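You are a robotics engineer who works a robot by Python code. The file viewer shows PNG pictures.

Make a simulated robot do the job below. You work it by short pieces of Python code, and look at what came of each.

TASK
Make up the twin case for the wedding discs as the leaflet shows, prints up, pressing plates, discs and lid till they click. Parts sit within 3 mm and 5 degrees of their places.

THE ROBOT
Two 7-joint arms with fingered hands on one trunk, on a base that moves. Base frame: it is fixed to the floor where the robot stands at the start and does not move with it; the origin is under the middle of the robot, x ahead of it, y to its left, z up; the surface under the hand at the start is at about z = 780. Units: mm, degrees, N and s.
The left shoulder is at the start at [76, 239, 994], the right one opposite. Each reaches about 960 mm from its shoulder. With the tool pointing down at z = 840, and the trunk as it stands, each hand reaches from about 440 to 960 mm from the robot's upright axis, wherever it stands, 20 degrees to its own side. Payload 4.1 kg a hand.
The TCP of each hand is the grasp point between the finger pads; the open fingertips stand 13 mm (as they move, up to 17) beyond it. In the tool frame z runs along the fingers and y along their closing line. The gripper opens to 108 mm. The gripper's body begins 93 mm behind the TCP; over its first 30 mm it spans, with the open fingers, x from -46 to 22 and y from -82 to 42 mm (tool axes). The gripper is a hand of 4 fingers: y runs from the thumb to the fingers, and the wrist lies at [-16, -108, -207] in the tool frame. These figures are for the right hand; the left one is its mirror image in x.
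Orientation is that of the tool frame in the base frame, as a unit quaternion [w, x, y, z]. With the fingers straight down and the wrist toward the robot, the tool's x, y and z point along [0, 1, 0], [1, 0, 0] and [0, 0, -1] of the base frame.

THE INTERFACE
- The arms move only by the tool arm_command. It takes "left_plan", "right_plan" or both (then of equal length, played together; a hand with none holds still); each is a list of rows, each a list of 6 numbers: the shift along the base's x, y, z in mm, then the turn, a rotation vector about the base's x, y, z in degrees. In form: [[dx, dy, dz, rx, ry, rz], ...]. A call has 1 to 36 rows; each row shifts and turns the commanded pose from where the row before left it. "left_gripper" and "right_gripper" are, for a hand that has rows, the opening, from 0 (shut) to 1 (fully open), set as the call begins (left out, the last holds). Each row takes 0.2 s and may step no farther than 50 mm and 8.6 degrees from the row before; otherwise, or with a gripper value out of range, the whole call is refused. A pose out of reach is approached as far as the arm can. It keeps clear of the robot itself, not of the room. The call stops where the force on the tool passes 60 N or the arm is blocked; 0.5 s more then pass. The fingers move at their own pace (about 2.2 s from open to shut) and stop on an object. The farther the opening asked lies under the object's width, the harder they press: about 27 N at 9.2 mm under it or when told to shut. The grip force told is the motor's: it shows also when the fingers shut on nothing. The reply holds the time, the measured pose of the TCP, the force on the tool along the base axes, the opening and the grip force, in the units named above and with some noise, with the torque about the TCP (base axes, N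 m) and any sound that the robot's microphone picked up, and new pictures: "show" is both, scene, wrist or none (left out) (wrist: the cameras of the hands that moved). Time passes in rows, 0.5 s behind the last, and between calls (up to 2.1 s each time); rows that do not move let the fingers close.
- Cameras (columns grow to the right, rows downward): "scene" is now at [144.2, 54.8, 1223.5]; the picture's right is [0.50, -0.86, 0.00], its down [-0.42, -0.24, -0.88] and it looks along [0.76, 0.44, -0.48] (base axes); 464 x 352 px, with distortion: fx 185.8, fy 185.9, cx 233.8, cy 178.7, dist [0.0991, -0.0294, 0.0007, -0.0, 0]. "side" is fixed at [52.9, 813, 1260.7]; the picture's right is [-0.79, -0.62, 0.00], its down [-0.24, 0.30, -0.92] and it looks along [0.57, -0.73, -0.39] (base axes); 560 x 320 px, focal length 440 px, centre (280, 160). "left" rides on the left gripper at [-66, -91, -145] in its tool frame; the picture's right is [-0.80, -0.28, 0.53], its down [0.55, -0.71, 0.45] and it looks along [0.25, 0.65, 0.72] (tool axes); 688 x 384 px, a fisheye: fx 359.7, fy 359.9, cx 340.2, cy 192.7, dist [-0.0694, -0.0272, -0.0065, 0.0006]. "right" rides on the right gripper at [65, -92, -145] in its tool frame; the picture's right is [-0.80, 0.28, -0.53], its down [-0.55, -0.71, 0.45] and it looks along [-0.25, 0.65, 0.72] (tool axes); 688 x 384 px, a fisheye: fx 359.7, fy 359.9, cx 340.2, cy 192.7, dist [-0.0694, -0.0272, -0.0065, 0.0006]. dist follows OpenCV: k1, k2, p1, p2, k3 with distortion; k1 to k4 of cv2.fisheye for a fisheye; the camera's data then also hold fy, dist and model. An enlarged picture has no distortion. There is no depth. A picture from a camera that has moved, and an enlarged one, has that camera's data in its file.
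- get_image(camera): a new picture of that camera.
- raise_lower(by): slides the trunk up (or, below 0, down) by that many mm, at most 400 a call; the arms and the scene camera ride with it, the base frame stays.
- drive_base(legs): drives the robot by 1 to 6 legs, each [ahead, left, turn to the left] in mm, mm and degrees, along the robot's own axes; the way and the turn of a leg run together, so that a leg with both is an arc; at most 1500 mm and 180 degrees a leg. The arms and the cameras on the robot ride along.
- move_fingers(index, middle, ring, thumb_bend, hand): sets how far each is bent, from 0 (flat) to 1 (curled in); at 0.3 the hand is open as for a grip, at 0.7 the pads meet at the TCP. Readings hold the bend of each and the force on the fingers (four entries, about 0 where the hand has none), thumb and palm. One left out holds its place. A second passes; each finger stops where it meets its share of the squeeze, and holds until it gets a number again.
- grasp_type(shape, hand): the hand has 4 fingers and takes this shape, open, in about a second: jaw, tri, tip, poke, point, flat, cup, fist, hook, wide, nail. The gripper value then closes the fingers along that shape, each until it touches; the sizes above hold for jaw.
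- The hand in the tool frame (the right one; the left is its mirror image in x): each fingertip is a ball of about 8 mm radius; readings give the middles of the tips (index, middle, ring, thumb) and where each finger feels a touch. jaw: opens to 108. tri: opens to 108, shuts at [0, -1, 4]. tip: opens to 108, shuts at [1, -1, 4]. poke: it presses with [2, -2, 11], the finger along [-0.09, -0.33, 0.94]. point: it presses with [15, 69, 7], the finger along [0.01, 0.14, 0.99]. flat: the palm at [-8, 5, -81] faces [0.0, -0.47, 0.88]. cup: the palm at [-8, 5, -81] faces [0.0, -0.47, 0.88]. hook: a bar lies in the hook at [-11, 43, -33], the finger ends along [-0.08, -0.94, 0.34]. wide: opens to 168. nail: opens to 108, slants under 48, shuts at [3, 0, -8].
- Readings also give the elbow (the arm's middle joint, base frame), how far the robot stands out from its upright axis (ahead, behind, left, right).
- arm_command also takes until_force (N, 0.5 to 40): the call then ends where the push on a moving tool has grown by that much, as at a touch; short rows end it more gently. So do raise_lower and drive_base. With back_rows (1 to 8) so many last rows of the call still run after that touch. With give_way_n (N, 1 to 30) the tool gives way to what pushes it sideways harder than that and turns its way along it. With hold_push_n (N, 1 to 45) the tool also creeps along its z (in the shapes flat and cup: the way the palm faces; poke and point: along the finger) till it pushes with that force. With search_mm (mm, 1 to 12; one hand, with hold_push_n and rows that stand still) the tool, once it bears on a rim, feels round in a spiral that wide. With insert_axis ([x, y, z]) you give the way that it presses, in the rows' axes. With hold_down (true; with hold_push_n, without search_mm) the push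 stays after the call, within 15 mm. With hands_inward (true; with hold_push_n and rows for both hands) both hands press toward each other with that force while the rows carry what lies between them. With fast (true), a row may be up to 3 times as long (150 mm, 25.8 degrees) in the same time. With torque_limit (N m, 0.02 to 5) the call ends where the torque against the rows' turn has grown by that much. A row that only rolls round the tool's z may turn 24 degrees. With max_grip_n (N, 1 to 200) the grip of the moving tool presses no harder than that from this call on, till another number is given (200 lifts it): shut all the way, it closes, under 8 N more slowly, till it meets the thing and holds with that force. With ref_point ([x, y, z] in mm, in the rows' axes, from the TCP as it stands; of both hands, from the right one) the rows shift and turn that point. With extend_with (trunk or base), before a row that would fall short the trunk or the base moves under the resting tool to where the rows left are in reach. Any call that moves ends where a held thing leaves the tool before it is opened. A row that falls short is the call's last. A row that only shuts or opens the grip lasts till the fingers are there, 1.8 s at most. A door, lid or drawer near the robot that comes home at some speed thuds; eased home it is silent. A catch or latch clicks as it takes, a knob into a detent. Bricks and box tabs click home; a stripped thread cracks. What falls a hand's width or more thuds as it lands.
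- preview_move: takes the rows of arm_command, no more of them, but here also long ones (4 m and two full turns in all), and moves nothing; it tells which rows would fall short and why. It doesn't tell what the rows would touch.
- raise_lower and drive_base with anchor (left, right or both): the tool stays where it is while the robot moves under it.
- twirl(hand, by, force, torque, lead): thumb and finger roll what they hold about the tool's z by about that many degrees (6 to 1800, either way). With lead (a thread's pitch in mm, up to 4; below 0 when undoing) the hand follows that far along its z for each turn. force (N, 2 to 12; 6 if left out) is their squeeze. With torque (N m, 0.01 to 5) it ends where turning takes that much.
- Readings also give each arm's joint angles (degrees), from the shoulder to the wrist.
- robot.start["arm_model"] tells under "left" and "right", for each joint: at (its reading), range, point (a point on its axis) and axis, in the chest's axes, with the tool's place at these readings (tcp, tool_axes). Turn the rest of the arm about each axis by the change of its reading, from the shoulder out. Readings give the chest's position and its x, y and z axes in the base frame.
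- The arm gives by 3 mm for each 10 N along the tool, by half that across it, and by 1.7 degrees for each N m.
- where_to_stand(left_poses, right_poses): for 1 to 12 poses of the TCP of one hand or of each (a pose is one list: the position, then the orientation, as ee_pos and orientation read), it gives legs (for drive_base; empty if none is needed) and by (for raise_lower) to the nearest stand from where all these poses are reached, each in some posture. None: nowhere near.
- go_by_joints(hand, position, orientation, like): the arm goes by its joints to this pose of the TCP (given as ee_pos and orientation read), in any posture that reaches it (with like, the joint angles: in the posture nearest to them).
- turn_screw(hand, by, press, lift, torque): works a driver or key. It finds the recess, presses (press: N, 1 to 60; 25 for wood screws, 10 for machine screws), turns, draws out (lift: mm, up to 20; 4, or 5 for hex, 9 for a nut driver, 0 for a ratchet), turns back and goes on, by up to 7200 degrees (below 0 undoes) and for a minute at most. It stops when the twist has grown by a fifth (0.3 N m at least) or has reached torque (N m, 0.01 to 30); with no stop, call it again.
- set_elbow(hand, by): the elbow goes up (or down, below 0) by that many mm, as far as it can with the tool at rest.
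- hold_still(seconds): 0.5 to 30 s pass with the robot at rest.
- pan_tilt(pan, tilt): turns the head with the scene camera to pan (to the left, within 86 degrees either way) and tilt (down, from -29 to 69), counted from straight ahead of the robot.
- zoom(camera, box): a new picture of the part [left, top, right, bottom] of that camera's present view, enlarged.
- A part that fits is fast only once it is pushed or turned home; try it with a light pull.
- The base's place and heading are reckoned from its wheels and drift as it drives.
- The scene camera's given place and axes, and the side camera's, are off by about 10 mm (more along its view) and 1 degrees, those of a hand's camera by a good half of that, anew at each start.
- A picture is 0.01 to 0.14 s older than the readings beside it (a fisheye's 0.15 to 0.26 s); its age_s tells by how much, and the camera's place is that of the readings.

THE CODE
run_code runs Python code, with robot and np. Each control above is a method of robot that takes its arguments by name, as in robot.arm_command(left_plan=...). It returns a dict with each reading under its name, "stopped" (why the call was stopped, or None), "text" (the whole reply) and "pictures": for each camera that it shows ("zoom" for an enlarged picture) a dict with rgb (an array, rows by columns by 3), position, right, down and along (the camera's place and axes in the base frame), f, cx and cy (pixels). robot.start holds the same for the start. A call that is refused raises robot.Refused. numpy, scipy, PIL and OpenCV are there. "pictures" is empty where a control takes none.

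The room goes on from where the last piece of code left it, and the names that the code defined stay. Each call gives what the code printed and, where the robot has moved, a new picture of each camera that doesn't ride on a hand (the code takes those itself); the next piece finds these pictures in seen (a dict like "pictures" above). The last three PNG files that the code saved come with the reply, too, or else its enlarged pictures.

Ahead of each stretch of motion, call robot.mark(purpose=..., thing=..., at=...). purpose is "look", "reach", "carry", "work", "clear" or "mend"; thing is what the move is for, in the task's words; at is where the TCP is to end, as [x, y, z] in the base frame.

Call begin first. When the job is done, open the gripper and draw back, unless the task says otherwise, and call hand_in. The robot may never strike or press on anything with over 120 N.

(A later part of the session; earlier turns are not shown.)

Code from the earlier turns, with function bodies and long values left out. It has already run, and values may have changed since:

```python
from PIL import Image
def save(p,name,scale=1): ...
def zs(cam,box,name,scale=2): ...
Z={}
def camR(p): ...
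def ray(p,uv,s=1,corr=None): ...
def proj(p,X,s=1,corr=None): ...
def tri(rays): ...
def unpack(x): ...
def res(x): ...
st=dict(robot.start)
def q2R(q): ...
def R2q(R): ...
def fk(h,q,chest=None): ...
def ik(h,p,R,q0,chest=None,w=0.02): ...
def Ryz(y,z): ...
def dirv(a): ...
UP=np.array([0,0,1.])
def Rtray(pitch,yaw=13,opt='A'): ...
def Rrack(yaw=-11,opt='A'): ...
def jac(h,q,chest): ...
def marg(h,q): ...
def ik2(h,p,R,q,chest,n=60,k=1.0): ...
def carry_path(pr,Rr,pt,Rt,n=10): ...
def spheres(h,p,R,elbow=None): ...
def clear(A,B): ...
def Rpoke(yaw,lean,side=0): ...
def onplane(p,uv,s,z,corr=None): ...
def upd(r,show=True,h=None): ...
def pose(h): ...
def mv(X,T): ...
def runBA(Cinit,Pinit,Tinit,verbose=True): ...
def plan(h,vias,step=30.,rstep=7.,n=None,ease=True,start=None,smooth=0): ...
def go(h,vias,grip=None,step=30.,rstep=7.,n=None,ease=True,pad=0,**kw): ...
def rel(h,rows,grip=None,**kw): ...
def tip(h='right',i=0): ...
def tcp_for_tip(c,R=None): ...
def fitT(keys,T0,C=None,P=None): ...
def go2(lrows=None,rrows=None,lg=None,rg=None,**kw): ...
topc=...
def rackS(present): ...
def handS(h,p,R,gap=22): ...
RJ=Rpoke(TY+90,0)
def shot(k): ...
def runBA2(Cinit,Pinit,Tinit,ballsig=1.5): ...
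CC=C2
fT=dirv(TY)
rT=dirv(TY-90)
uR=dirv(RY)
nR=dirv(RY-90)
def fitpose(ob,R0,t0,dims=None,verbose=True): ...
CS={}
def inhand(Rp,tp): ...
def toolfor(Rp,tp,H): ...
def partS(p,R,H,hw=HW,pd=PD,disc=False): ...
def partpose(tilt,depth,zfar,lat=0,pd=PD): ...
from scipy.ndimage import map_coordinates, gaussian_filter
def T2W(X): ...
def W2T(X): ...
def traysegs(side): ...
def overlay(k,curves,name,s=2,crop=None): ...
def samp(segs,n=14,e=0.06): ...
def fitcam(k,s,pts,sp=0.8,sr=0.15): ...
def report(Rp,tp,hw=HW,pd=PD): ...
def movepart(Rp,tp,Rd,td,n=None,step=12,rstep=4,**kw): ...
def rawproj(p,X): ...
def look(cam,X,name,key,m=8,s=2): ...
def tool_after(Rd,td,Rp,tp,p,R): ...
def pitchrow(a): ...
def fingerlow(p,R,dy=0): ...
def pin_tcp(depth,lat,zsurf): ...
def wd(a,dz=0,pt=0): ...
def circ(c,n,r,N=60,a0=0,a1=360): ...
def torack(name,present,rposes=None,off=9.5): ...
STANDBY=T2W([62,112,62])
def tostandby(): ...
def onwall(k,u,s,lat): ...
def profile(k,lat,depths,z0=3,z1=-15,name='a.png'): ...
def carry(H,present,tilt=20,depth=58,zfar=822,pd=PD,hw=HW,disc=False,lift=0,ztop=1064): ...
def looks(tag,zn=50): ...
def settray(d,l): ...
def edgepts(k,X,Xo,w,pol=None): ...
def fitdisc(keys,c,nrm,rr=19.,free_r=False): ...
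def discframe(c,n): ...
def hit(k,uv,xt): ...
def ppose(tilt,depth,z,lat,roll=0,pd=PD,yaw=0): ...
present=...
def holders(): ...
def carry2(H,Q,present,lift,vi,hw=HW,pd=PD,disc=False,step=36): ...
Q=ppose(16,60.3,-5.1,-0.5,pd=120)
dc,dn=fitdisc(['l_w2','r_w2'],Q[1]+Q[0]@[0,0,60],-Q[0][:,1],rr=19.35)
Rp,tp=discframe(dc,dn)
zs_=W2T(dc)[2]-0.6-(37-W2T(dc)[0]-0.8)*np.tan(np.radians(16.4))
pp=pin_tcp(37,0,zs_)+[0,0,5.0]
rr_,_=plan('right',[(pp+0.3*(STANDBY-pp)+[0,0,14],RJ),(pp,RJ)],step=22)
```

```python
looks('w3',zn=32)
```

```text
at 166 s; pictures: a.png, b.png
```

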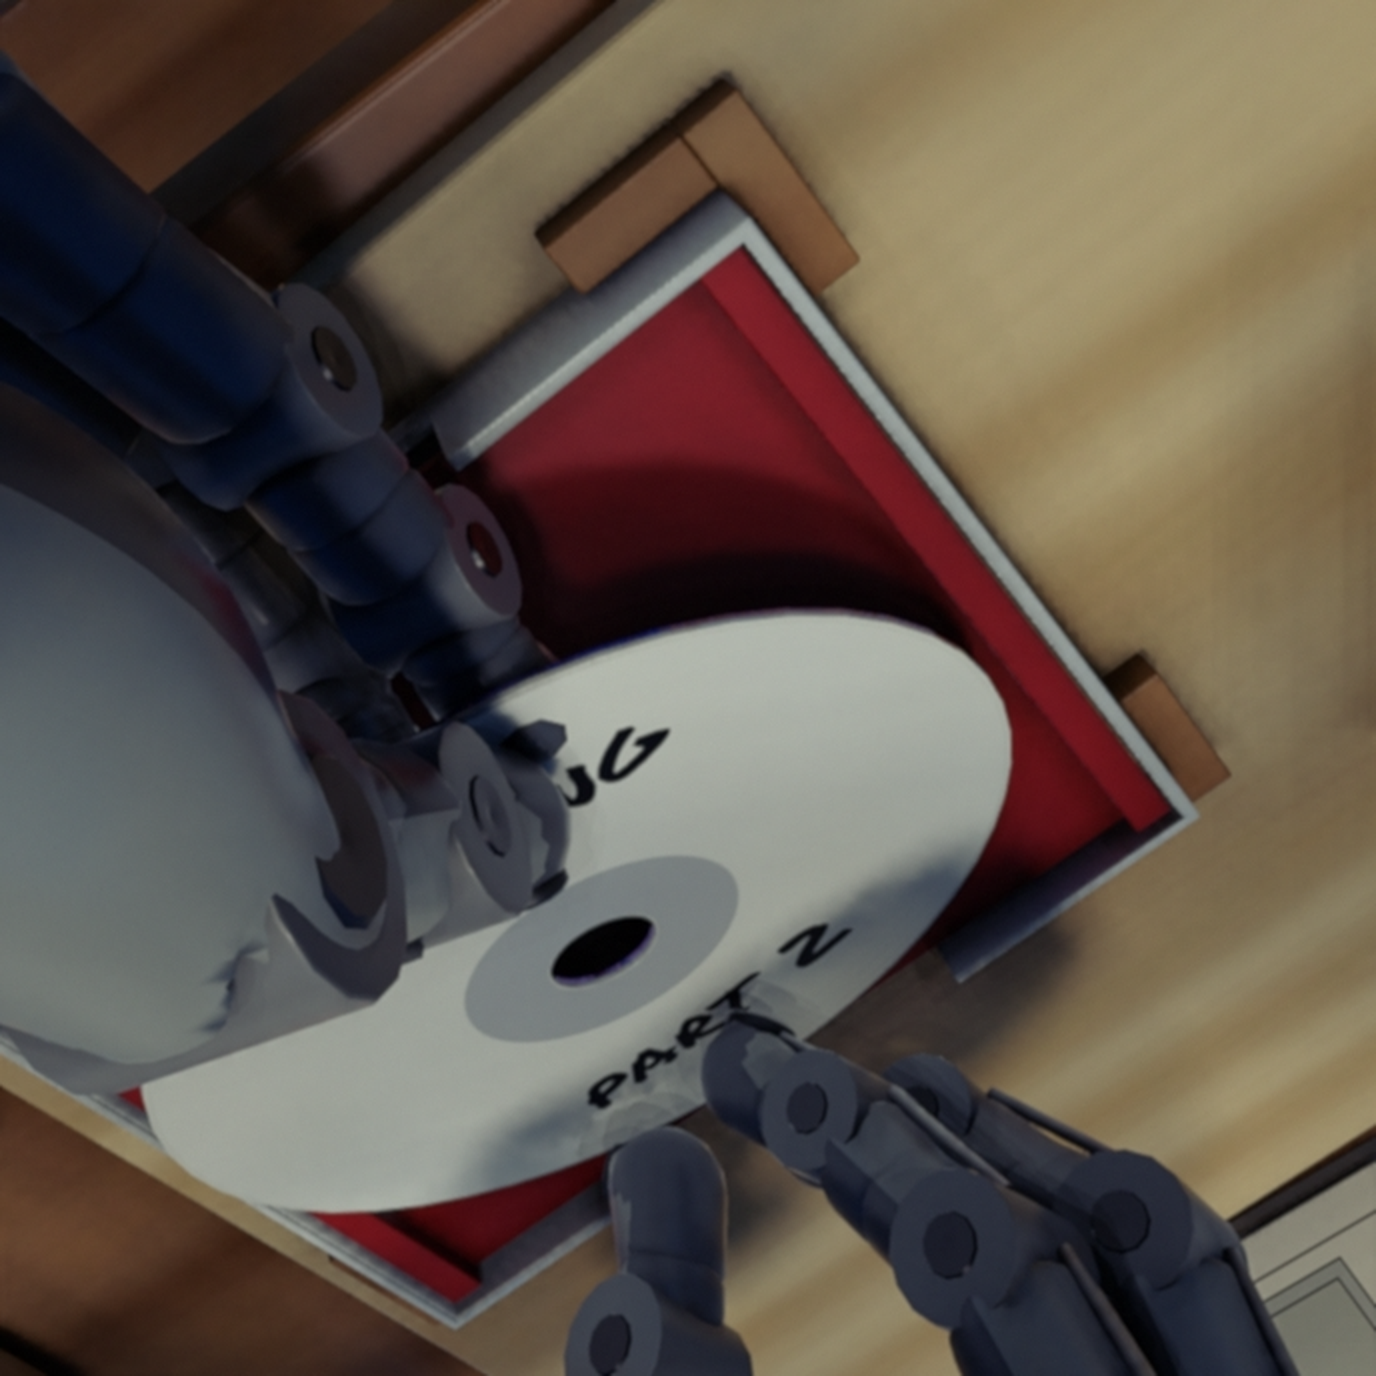

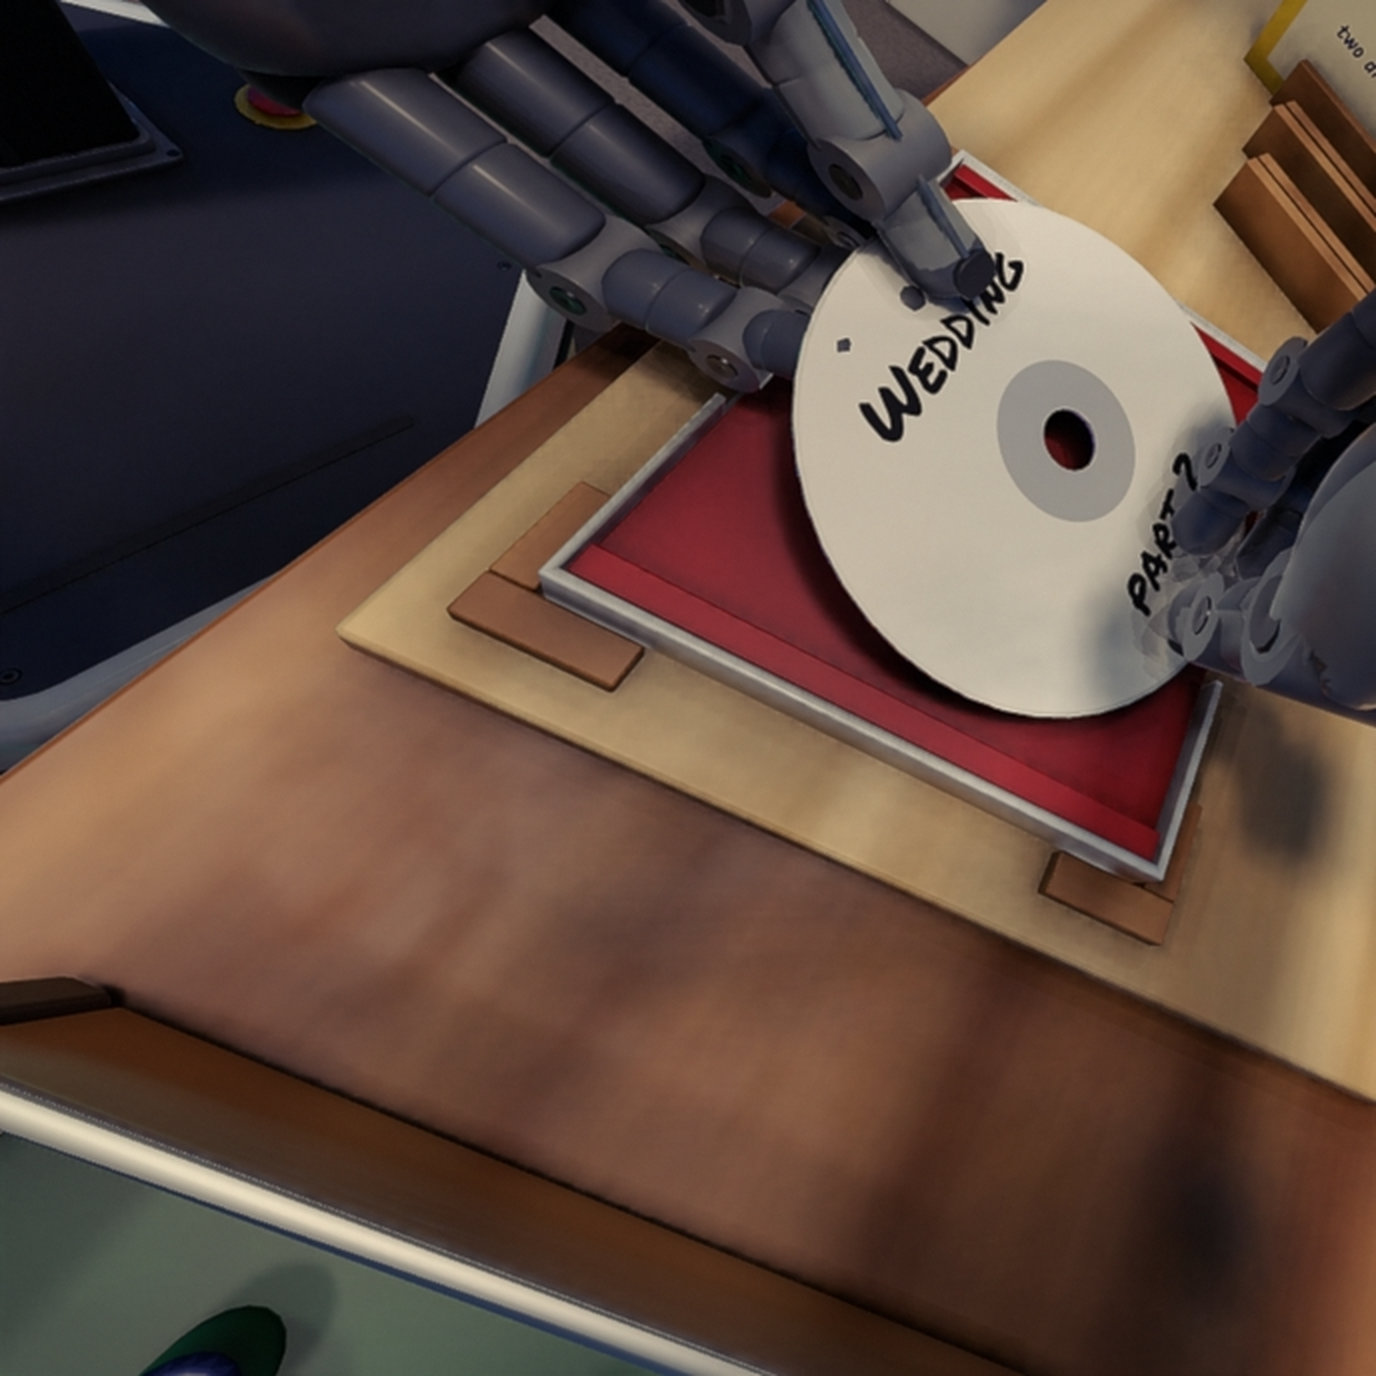

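```python
fitcam('l_w3',2,{'uNL':(748,214),'uFL':(1199,816),'uFR':(456,1330)})
fitcam('r_w3',2,{'uNR':(539,572),'uFR':(1165,880),'uNL':(963,150)})
dc,dn=fitdisc(['l_w3','r_w3'],dc,dn,rr=19.35)
Rp,tp=discframe(dc,dn); fr=W2T(tp+Rp@[0,0,120]); print('far rim',fr.round(2))
if abs(fr[0]-60.3)<0.6 and abs(W2T(dc)[1]+0.45)<0.6:
    p,R=pose('left')
    rows=[wd(0)]*2+[wd(2,0,1),wd(3,-1,1.5),wd(3,-1.5,1.5),wd(3,-1.5,1),wd(3,-1),wd(4),wd(8),wd(12,3)]
    robot.mark(purpose='clear',thing='white disc',at=(p+np.sum(rows,0)[:3]).tolist())
    r=rel('left',rows,grip=0.07); print(st['right_ee_pos'],st['right_ft_force'],st['right_finger forces'])
```

```text
l_w3 cam [0.98, -0.63, 0.0, 0.17, 0.04, -0.0] res [[0, 0], [0, -1], [-1, 0]]
r_w3 cam [-0.6, 1.28, -0.87, -0.06, -0.06, 0.04] res [[0, 0], [-1, 1], [0, -1]]
centre [2.17, 0.09, 12.18] tilt 15.9 roll 0.2 ring 19.34 med 0.37
far rim [59.9  0.  -4.2]
t 170.1 stopped: None
  left [463.7, 91.7, 830.9] F [-0.6, 0.5, 1.0] gap 5.8 grip 0.1 ff [0.0, 0.1, 0.0, 0.0, 0.1, 0.0] q [126, 33, -110, 127, -96, 68, 130]
  > left joints allow a turn about the tool's z of: [70.0, -50.0]
[597.6, 109.8, 816.8] [1.3, -0.7, 2.9] [0.4, 0.0, 0.0, 0.0, 2.0, 0.0]
at 170 s; pictures: scene, side
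```

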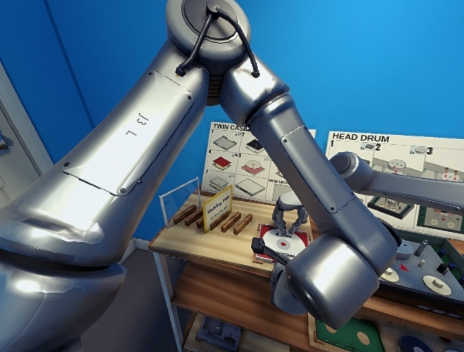

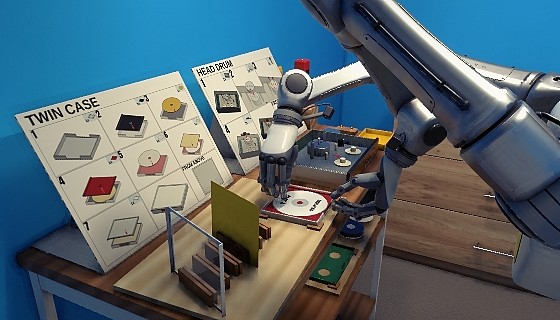

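```python
look('left',T2W([[-72,-80,-9],[72,-80,-9],[-72,80,0],[72,80,0]]),'a.png','l_w4')
look('right',T2W([[-66,72,-4],[50,72,-4],[-66,-72,0],[50,-72,0]]),'b.png','r_w4')
look('right',T2W([[-14,14,-4],[14,14,-4],[-14,-14,-4],[14,-14,-4]]),'c.png','r_w4h',s=1)
```

```text
at 170 s; pictures: a.png, b.png, c.png
```

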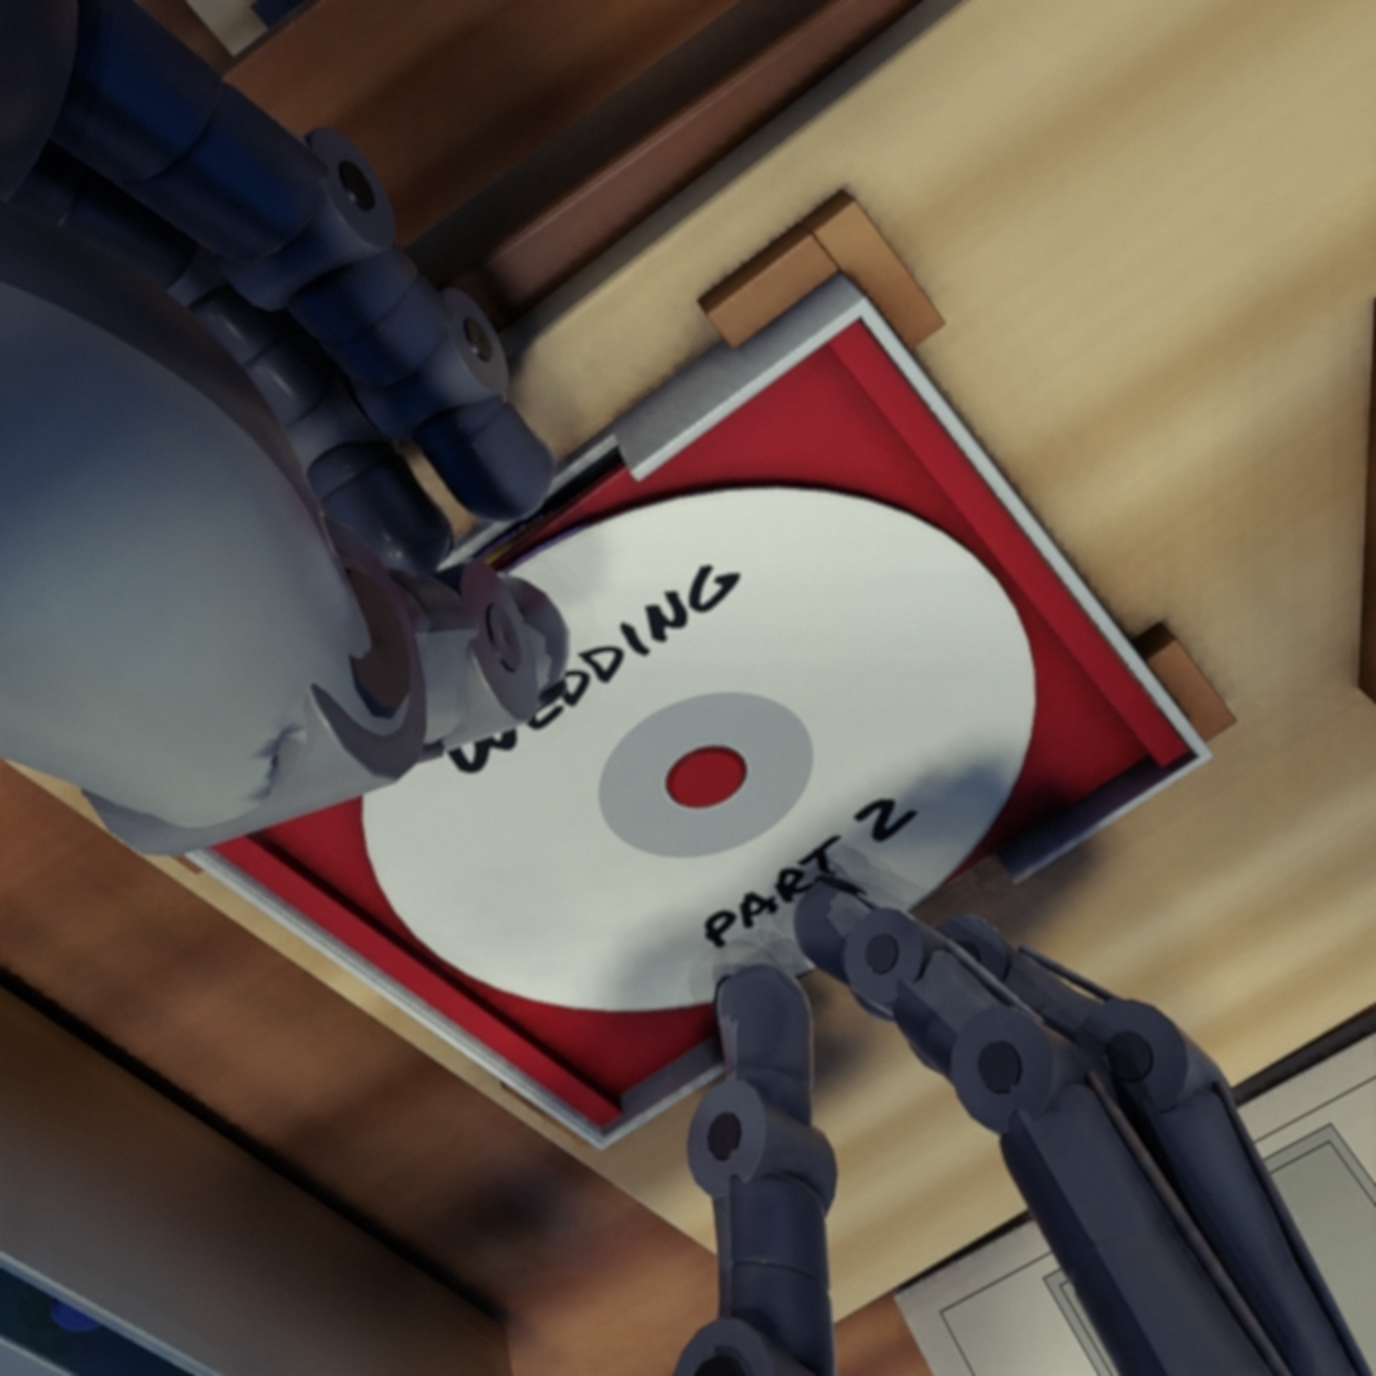

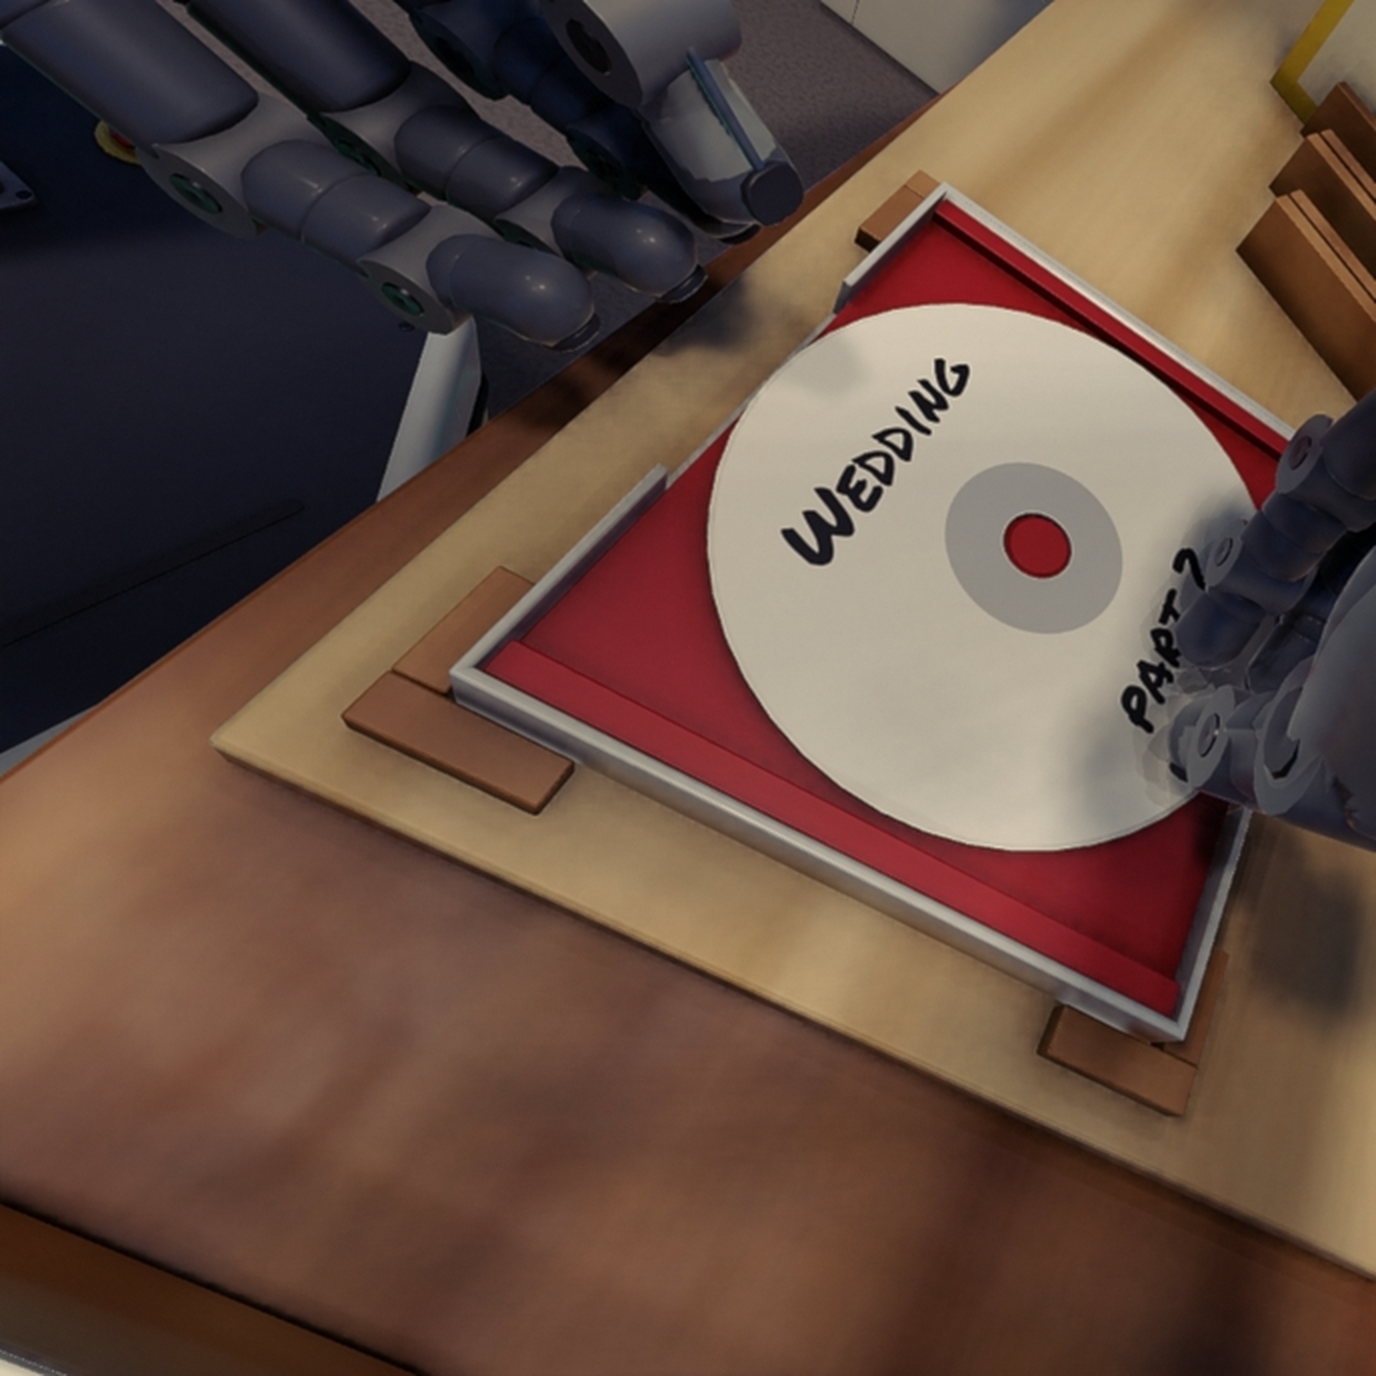

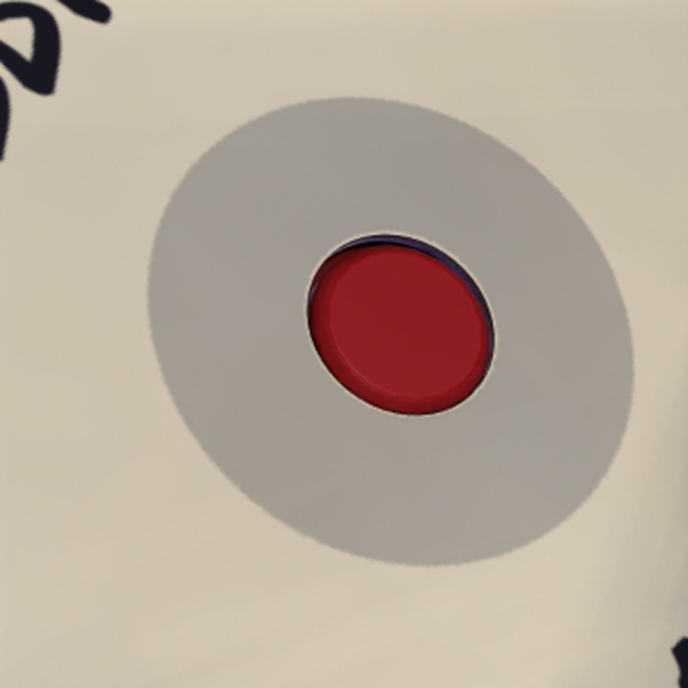

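```python
fitcam('l_w4',2,{'uNL':(862,297),'uFL':(1212,755),'uFR':(602,1150)})
fitcam('r_w4',2,{'uNR':(450,671),'uFR':(1185,1039),'uNL':(946,182)})
dc,dn=fitdisc(['l_w4','r_w4'],T2W([0.5,-0.4,-3.2]),UP.copy(),rr=19.35)
topc['card']=np.array([539.8,320.4,911.5])
pr,_=pose('right'); pc=T2W([0.5,-0.3,-3.2+21])
rrows,rposes=plan('right',[(pr+[0,0,10],RJ),(0.5*(pr+pc)+[0,0,10],RJ),(pc,RJ)],step=10)
lrows,hov,ok=torack('card',present,rposes,9.5); print(hov)
c=W2T(dc)
if ok and abs(c[0]-0.5)<0.9 and abs(c[1]+0.4)<0.9:
    robot.mark(purpose='reach',thing='card',at=hov.tolist())
    go2(lrows+[[0]*6],rrows,lg=0.11,rg=0.2)
    print([W2T(tip('right',i)).round(1).tolist() for i in range(4)])
    robot.mark(purpose='work',thing='white disc',at=T2W([0.5,0,8]).tolist())
    r=rel('right',[[0,0,-2.5]]*2+[[0,0,-1.5]]*14,until_force=28)
    print([W2T(tip('right',i)).round(1).tolist() for i in range(4)])
```

```text
l_w4 cam [1.53, -0.27, 0.17, 0.12, -0.0, 0.11] res [[2, 0], [-1, 0], [0, 0]]
r_w4 cam [-0.06, 0.25, -0.78, -0.05, -0.03, 0.01] res [[0, 0], [0, 1], [-1, 0]]
centre [0.04, -0.45, -2.84] tilt 0.9 roll 0.4 ring 19.34 med 0.24
17 rack [216, 212, 202, 191, 177, 163, 150, 136, 122, 108, 93, 79, 67, 58, 47, 40, 26, 12]
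right [109, 108, 106, 98, 89, 84, 83, 87, 92, 97, 101, 104, 108, 114, 122, 131, 133, 129]
every row is in reach
[549.2 319.1 935.5]
t 174.8 stopped: None
  left [549.5, 320.6, 932.6] F [0.7, -0.8, -0.8] gap 10.8 grip 0.1 ff [0.0, 0.1, 0.1, 0.0, 0.1, 0.1] q [122, 70, -112, 103, -88, 100, -51]
  right [549.3, 108.3, 821.1] F [0.2, -0.2, -0.2] gap 21.5 grip 0.1 ff [0.0, 0.0, 0.1, 0.0, 0.0, 0.1] q [99, 34, -97, 83, -40, 47, 119]
  > left joints allow a turn about the tool's z of: [100.0, -250.0]
  > right joints allow a turn about the tool's z of: [80.0, -140.0]
[[-7.9, -18.4, 11.7], [11.1, -17.9, 11.2], [28.1, -19.2, 14.4], [2.5, 19.8, 12.1]]
t 177.9 stopped: stopped in row 13 (right hand): the force on the tool changed by as much as was asked; the commanded pose now lies on the row's line, as far along as the tool got
  right [549.9, 110.0, 816.3] F [0.2, 0.9, 4.5] gap 20.8 grip 0.0 ff [4.3, 0.1, 0.0, 0.0, 0.0, 0.1] q [99, 34, -98, 82, -40, 47, 119]
  > right joints allow a turn about the tool's z of: [80.0, -140.0]
  > stopped in row 13 (right hand): the force on the tool changed by as much as was asked; the commanded pose now lies on the row's line, as far along as the tool got
[[-6.4, -20.5, 5.0], [12.2, -19.3, 6.4], [29.2, -20.6, 9.5], [3.2, 17.0, 7.7]]
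at 178 s; pictures: scene, side
```

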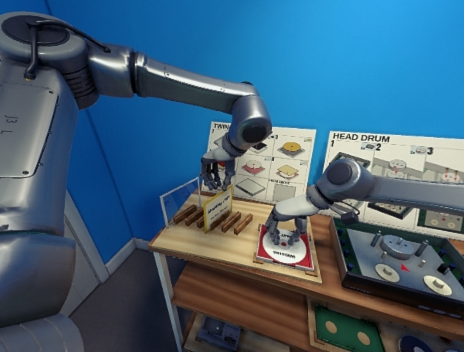

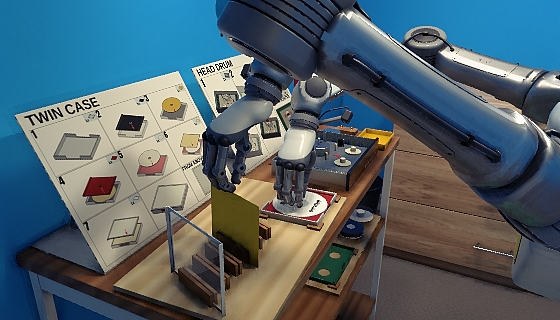

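```python
look('right',T2W([[-66,72,-4],[66,72,-4],[-66,-72,0],[66,-72,0]]),'b.png','r_w5',m=10)
X=[topc['card']+a*uR+b*nR+[0,0,c] for a in(-75,75) for b in(-45,45) for c in (0,-30)]
look('left',np.array(X),'a.png','l_c0')
```

```text
at 178 s; pictures: b.png, a.png
```

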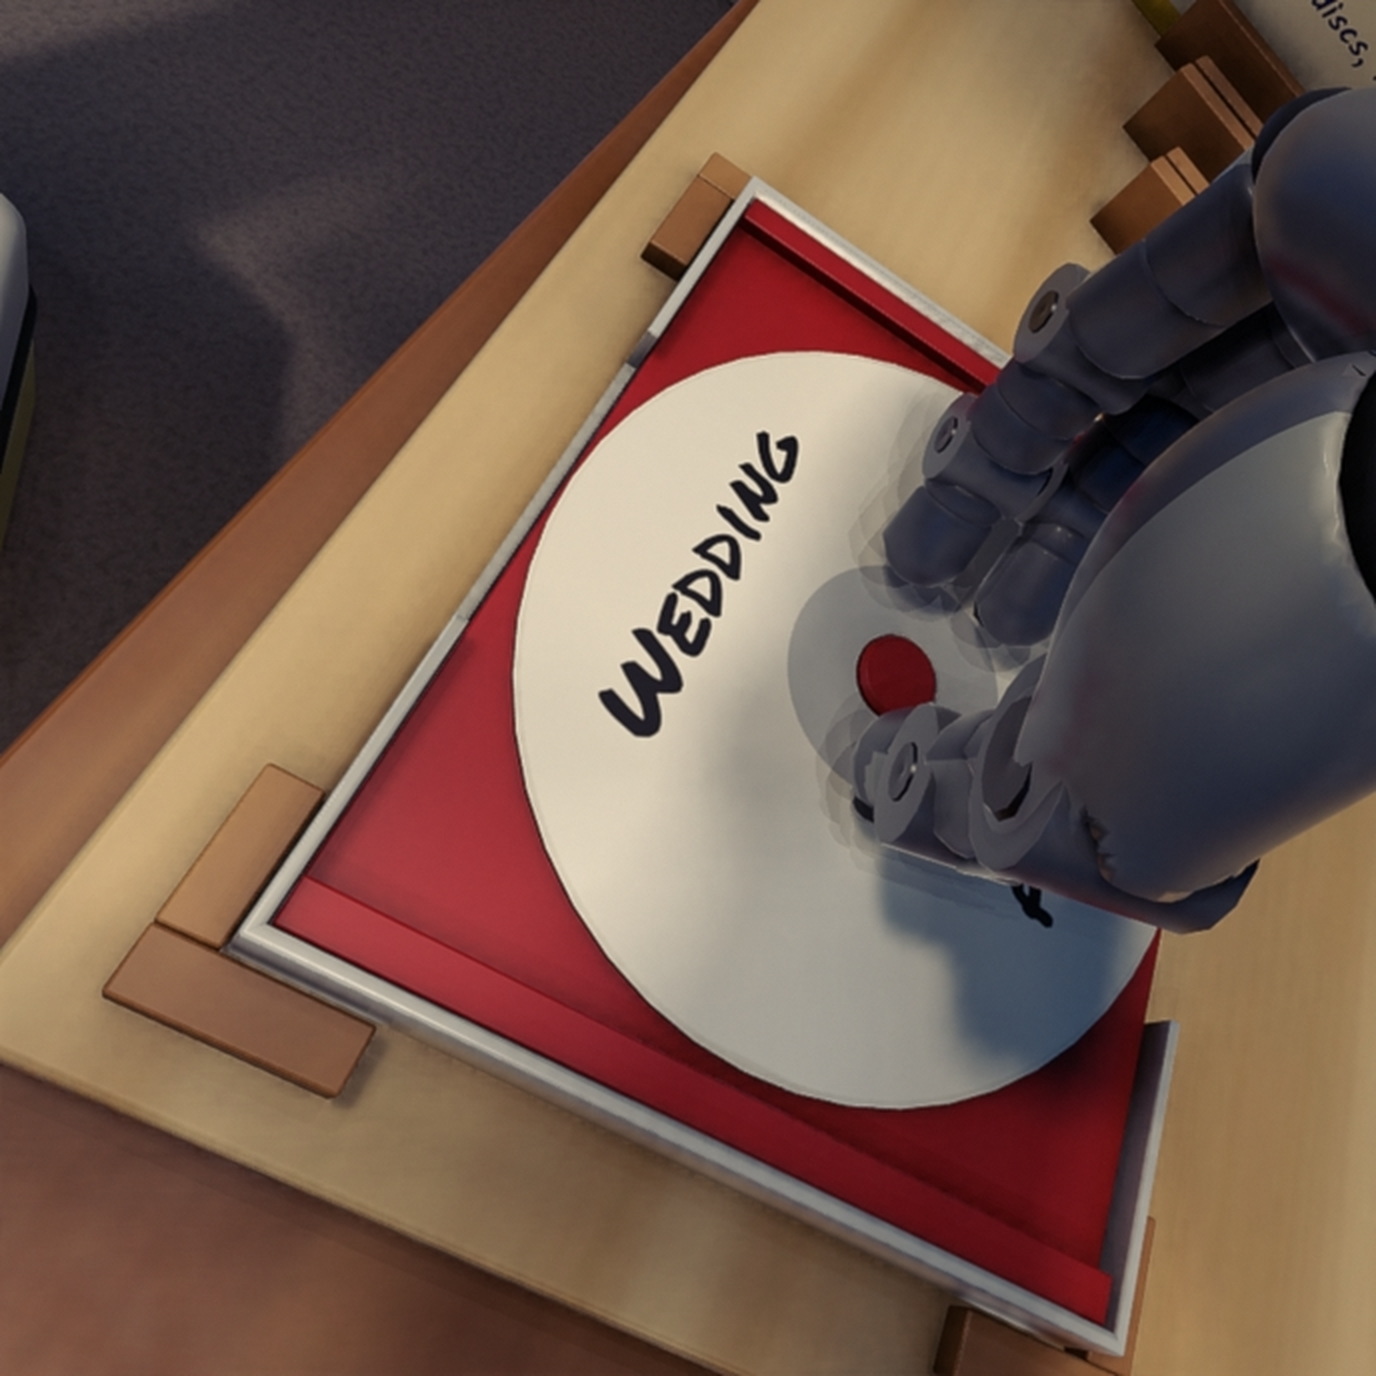

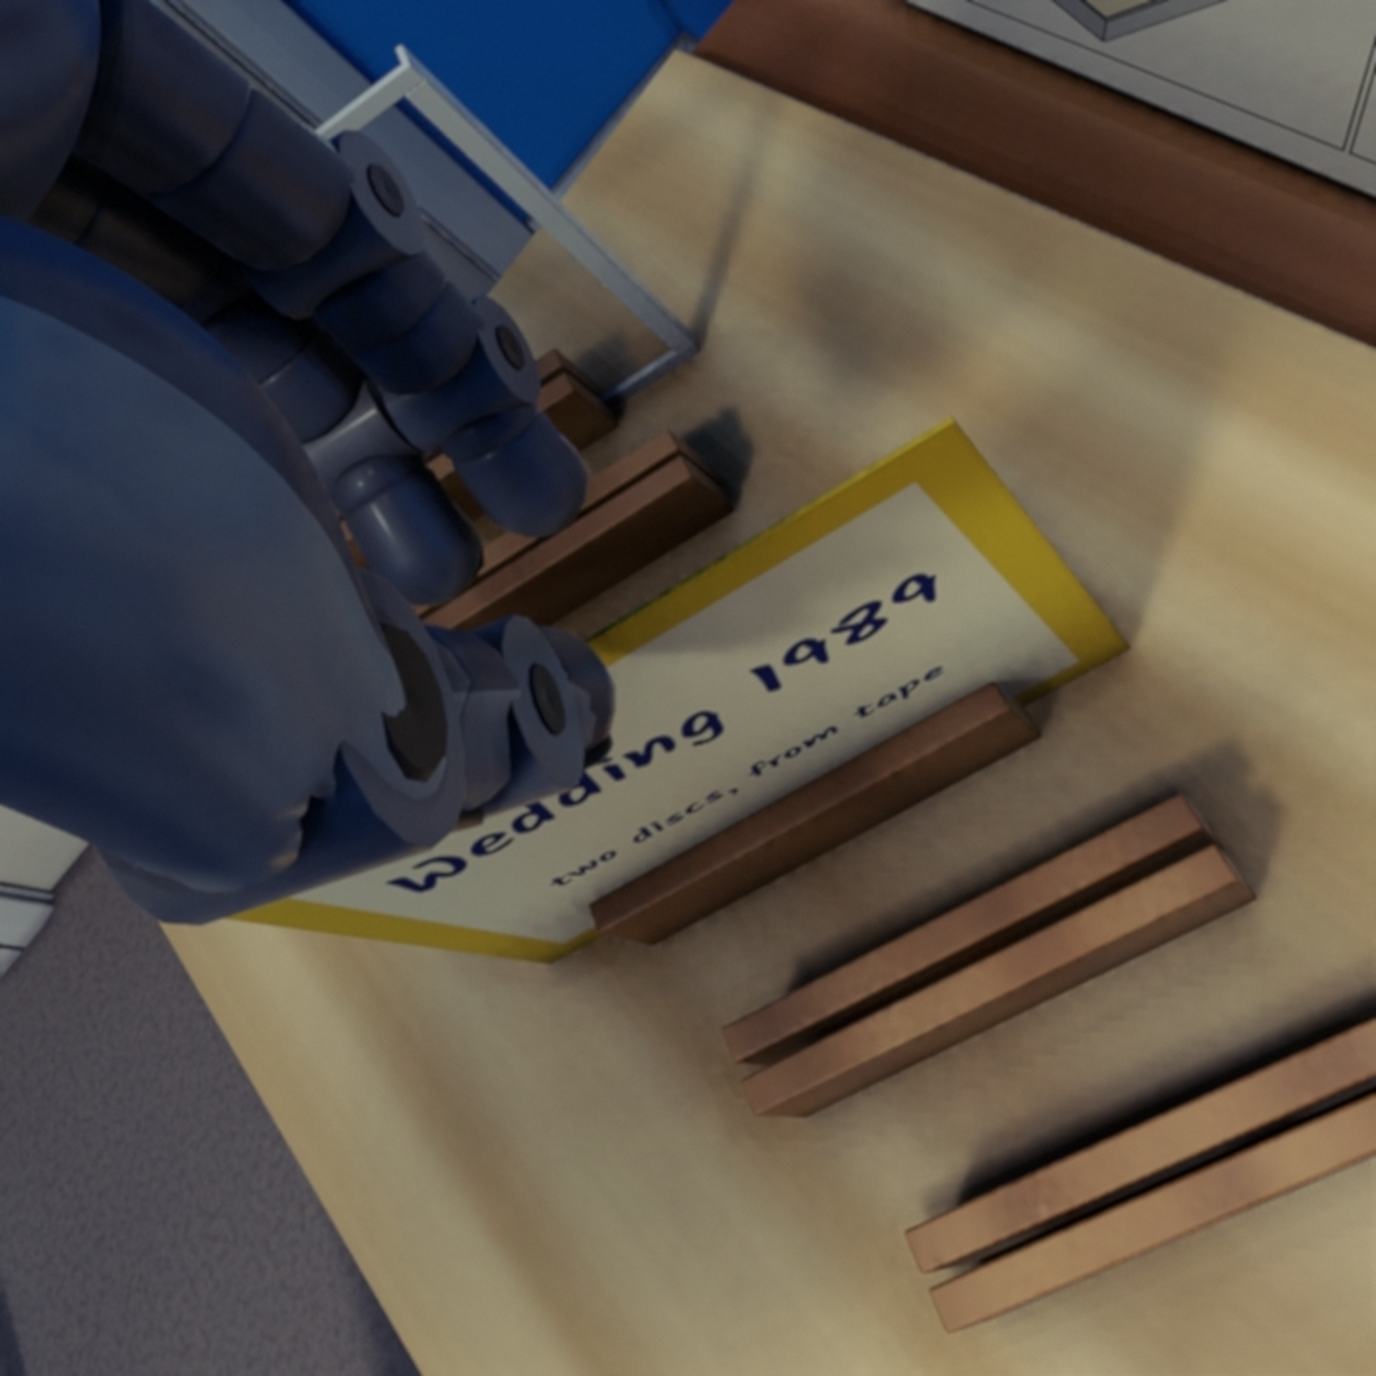

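```python
print(r['text'][-600:])
fitcam('r_w5',2,{'uNR':(236,934),'uFR':(1123,1356),'uNL':(755,177)})
dc,dn=fitdisc(['r_w5'],T2W([0.5,-0.4,-3.8]),UP.copy(),rr=19.35)
look('right',T2W([[-14,14,-4],[14,14,-4],[-14,-14,-4],[14,-14,-4]]),'a.png','r_w5h',s=1,m=2)
look('right',T2W([[-64,25,-4],[-50,25,-4],[-64,-25,-4],[-50,-25,-4]]),'b.png','r_w5n',s=1,m=2)
p=robot.get_image(camera='side'); print(p['text'][-300:])
```

```text
ht_joint angles: [98.7, 34.0, -97.5, 82.1, -40.0, 47.2, 119.3]
right_elbow: [462.9, -291.8, 1090.1]
right joints allow a turn about the tool's z of: [80.0, -140.0]
trunk travel left (down, up): [-501.0, 439.0]
robot x, y, heading: [-0.8, -0.2, 0.1]
stands out: [698.0, 289.0, 550.0, 372.0]
chest position: [5.2, 1.8, 991.9]
chest axes: [[1.0, 0.0018, -0.0039], [-0.0018, 1.0, -0.0009], [0.0039, 0.0009, 1.0]]
head pan, tilt: [30.2, 28.6]
stopped in row 13 (right hand): the force on the tool changed by as much as was asked; the commanded pose now lies on the row's line, as far along as the tool got
r_w5 cam [0.68, 0.36, -1.03, -0.1, 0.05, -0.01] res [[1, 0], [0, 2], [-2, -1]]
centre [0.57, -0.61, -3.88] tilt -0.2 roll 0.1 ring 19.34 med 0.24
taken
at 178 s; pictures: a.png, b.png
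```

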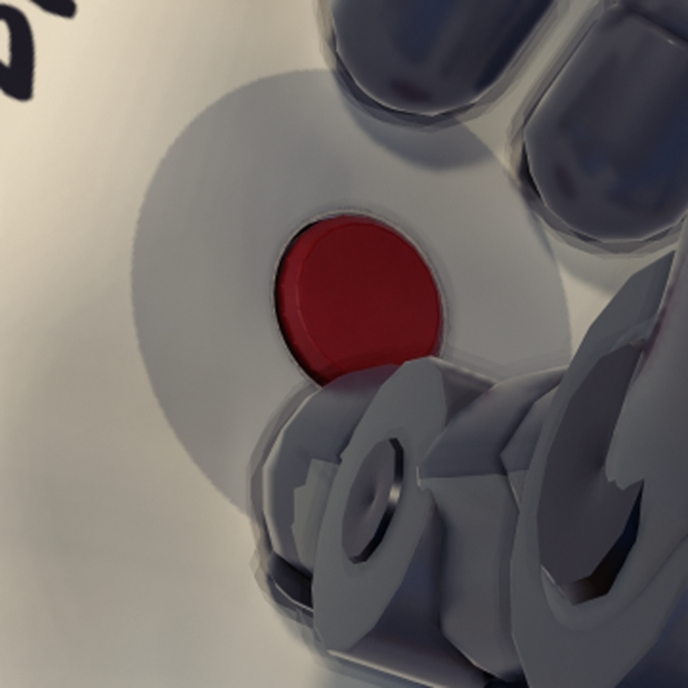

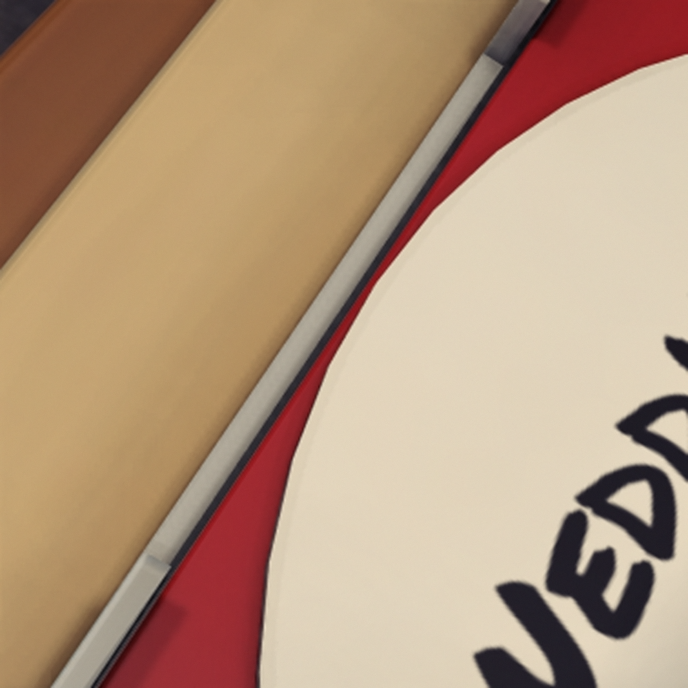

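```python
def enh(k,box,s,g=0.5):
    a=Z[k]['rgb'][box[1]:box[3],box[0]:box[2]].astype(float)
    im=Image.fromarray((255*np.clip(a/np.percentile(a,60),0,1)**g).astype(np.uint8)); return im.resize((im.width*s,im.height*s),Image.BICUBIC)
def topview(k,cs,z,c,r=11,n=440):
    t=np.linspace(-r,r,n); X=T2W(np.stack(np.broadcast_arrays(c[0]-t[:,None],c[1]+t[None,:],z),-1)); u=proj(Z[k],X,1,cs)-0.5
    return np.stack([map_coordinates(Z[k]['rgb'][...,ch].astype(float),[u[...,1],u[...,0]],order=3,mode='nearest') for ch in range(3)],-1)
fitcam('r_g7',2,{'uNR':(330,716),'uFL':(1284,650),'uNL':(780,271)})
cg,_=fitdisc(['r_g7'],T2W([0.5,-0.4,-9.7]),UP.copy(),rr=19.35); cg=W2T(cg)
c6,_=fitdisc(['r_g6'],T2W([-0.2,-0.5,-9.7]),UP.copy(),rr=19.35); c6=W2T(c6)
cw=W2T(dc)
ims=[]
for k,cs,c,gain in (('r_g5h',CS['r_g5'],[0,0.08,-8.29],4),('r_g6',CS['r_g6'],c6,5),('r_w4h',CS['r_w4'],[0.04,-0.45,-2.84],1.5),('r_w5h',CS['r_w5'],cw,1.8)):
    ims.append(np.clip(topview(k,cs,c[2],c)*gain,0,255))
Image.fromarray(np.vstack([np.hstack(ims[:2]),np.hstack(ims[2:])]).astype(np.uint8)).save('a.png')
for k in ('r_g5h','r_g6','r_w4h','r_w5h'):
    d=W2T(Z[k]['position'])-[0,0,-5]; print(k,(d[:2]/d[2]).round(2))
```

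```text
r_g7 cam [0.18, -0.4, -0.1, 0.08, 0.06, 0.03] res [[0, 0], [0, 0], [1, 0]]
centre [0.5, 0.12, -9.15] tilt 0.0 roll 0.1 ring 19.35 med 0.22
centre [-0.17, -0.53, -9.74] tilt -0.0 roll 0.1 ring 19.35 med 0.22
r_g5h [-0.1  0.6]
r_g6 [-0.4  0.6]
r_w4h [-0.1  0.6]
r_w5h [-0.4  0.6]
at 178 s; pictures: a.png
```

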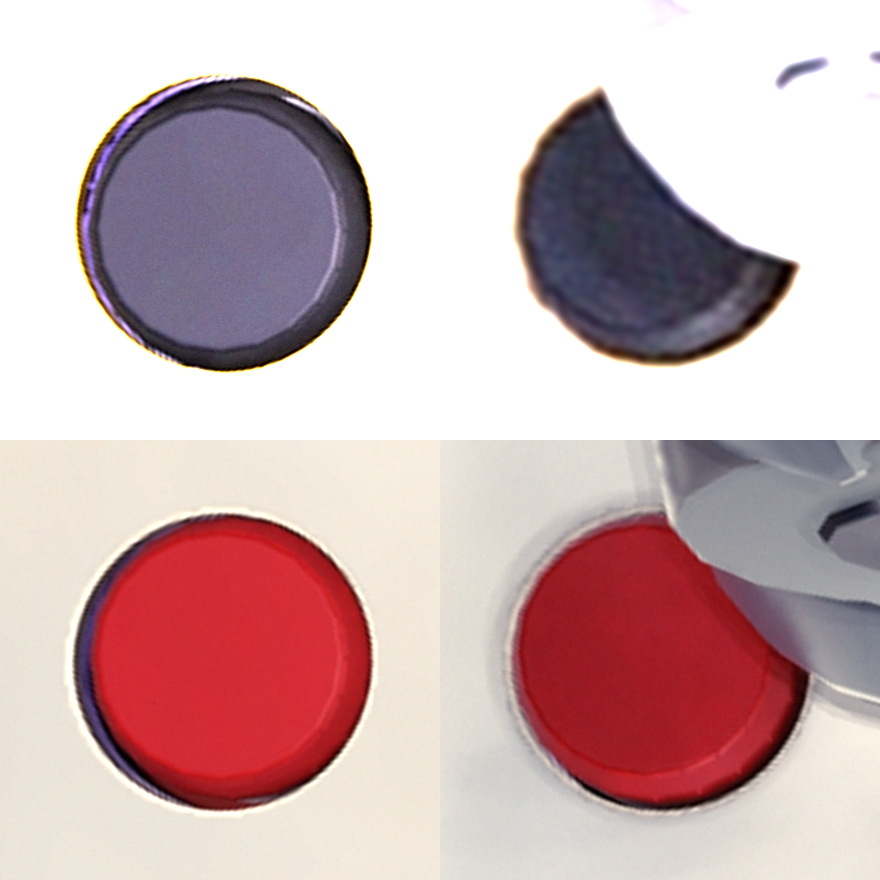

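```python
robot.mark(purpose='work',thing='white disc',at=T2W([0.5,0,8]).tolist())
r=rel('right',[[0,0,-1.5]]*12,until_force=32)
print([W2T(tip('right',i)).round(1).tolist() for i in range(4)])
```

```text
t 180.8 stopped: stopped in row 12 (right hand): the force on the tool changed by as much as was asked; the commanded pose now lies on the row's line, as far along as the tool got
  right [549.4, 111.1, 815.5] F [1.4, 0.8, 4.0] gap 19.5 grip 0.0 ff [4.1, 0.1, 0.0, 0.0, 0.0, 0.1] q [99, 34, -98, 82, -40, 47, 119]
  > right joints allow a turn about the tool's z of: [80.0, -140.0]
  > stopped in row 12 (right hand): the force on the tool changed by as much as was asked; the commanded pose now lies on the row's line, as far along as the tool got
[[-6.1, -21.7, 5.3], [12.0, -20.5, 5.6], [29.0, -21.8, 8.7], [1.8, 15.2, 6.9]]
at 181 s; pictures: scene, side
```

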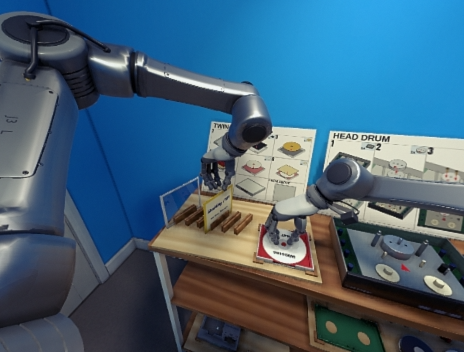

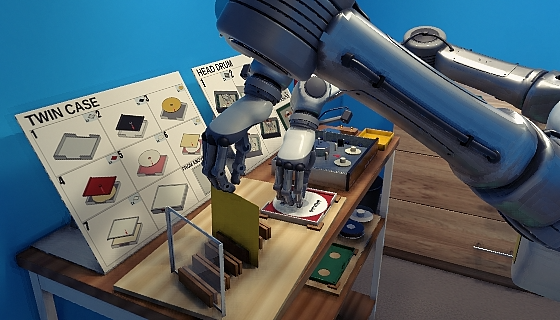

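```python
look('right',T2W([[-66,72,-4],[66,72,-4],[-66,-72,0],[66,-72,0]]),'b.png','r_w6',m=10)
look('right',T2W([[-14,14,-4],[14,14,-4],[-14,-14,-4],[14,-14,-4]]),'a.png','r_w6h',s=1,m=2)
k='l_c0'; cc=CC['l']
a=onplane(Z[k],(1129,648),2,790.6,cc); b=onplane(Z[k],(549,963),2,790.6,cc); print('bottom',a,b,np.linalg.norm(a-b),(a+b)/2)
for zt in (911,912,913): t=onplane(Z[k],(954,421),2,zt,cc); print('top',t,'mid',t-68.3*uR,(t-a)@uR,(t-a)@nR)
p,R=pose('left'); print(p,Z[k]['position']-R@np.array([-66,-91,-145]))
```

```text
bottom [607.4 314.3 790.6] [471.7 333.9 790.6] 137.13616526237846 [539.5 324.1 790.6]
top [607.1 311.1 911. ] mid [539.5 320.7 911. ] 0.17782989662981227 3.2050028598604254
top [607.1 310.5 912. ] mid [539.5 320.2 912. ] 0.20864656450752958 3.7235554511851694
top [607. 310. 913.] mid [539.4 319.6 913. ] 0.23946323238535946 4.242108042509898
[549.4 320.6 933. ] [550.3 320.4 931.8]
at 181 s; pictures: b.png, a.png
```

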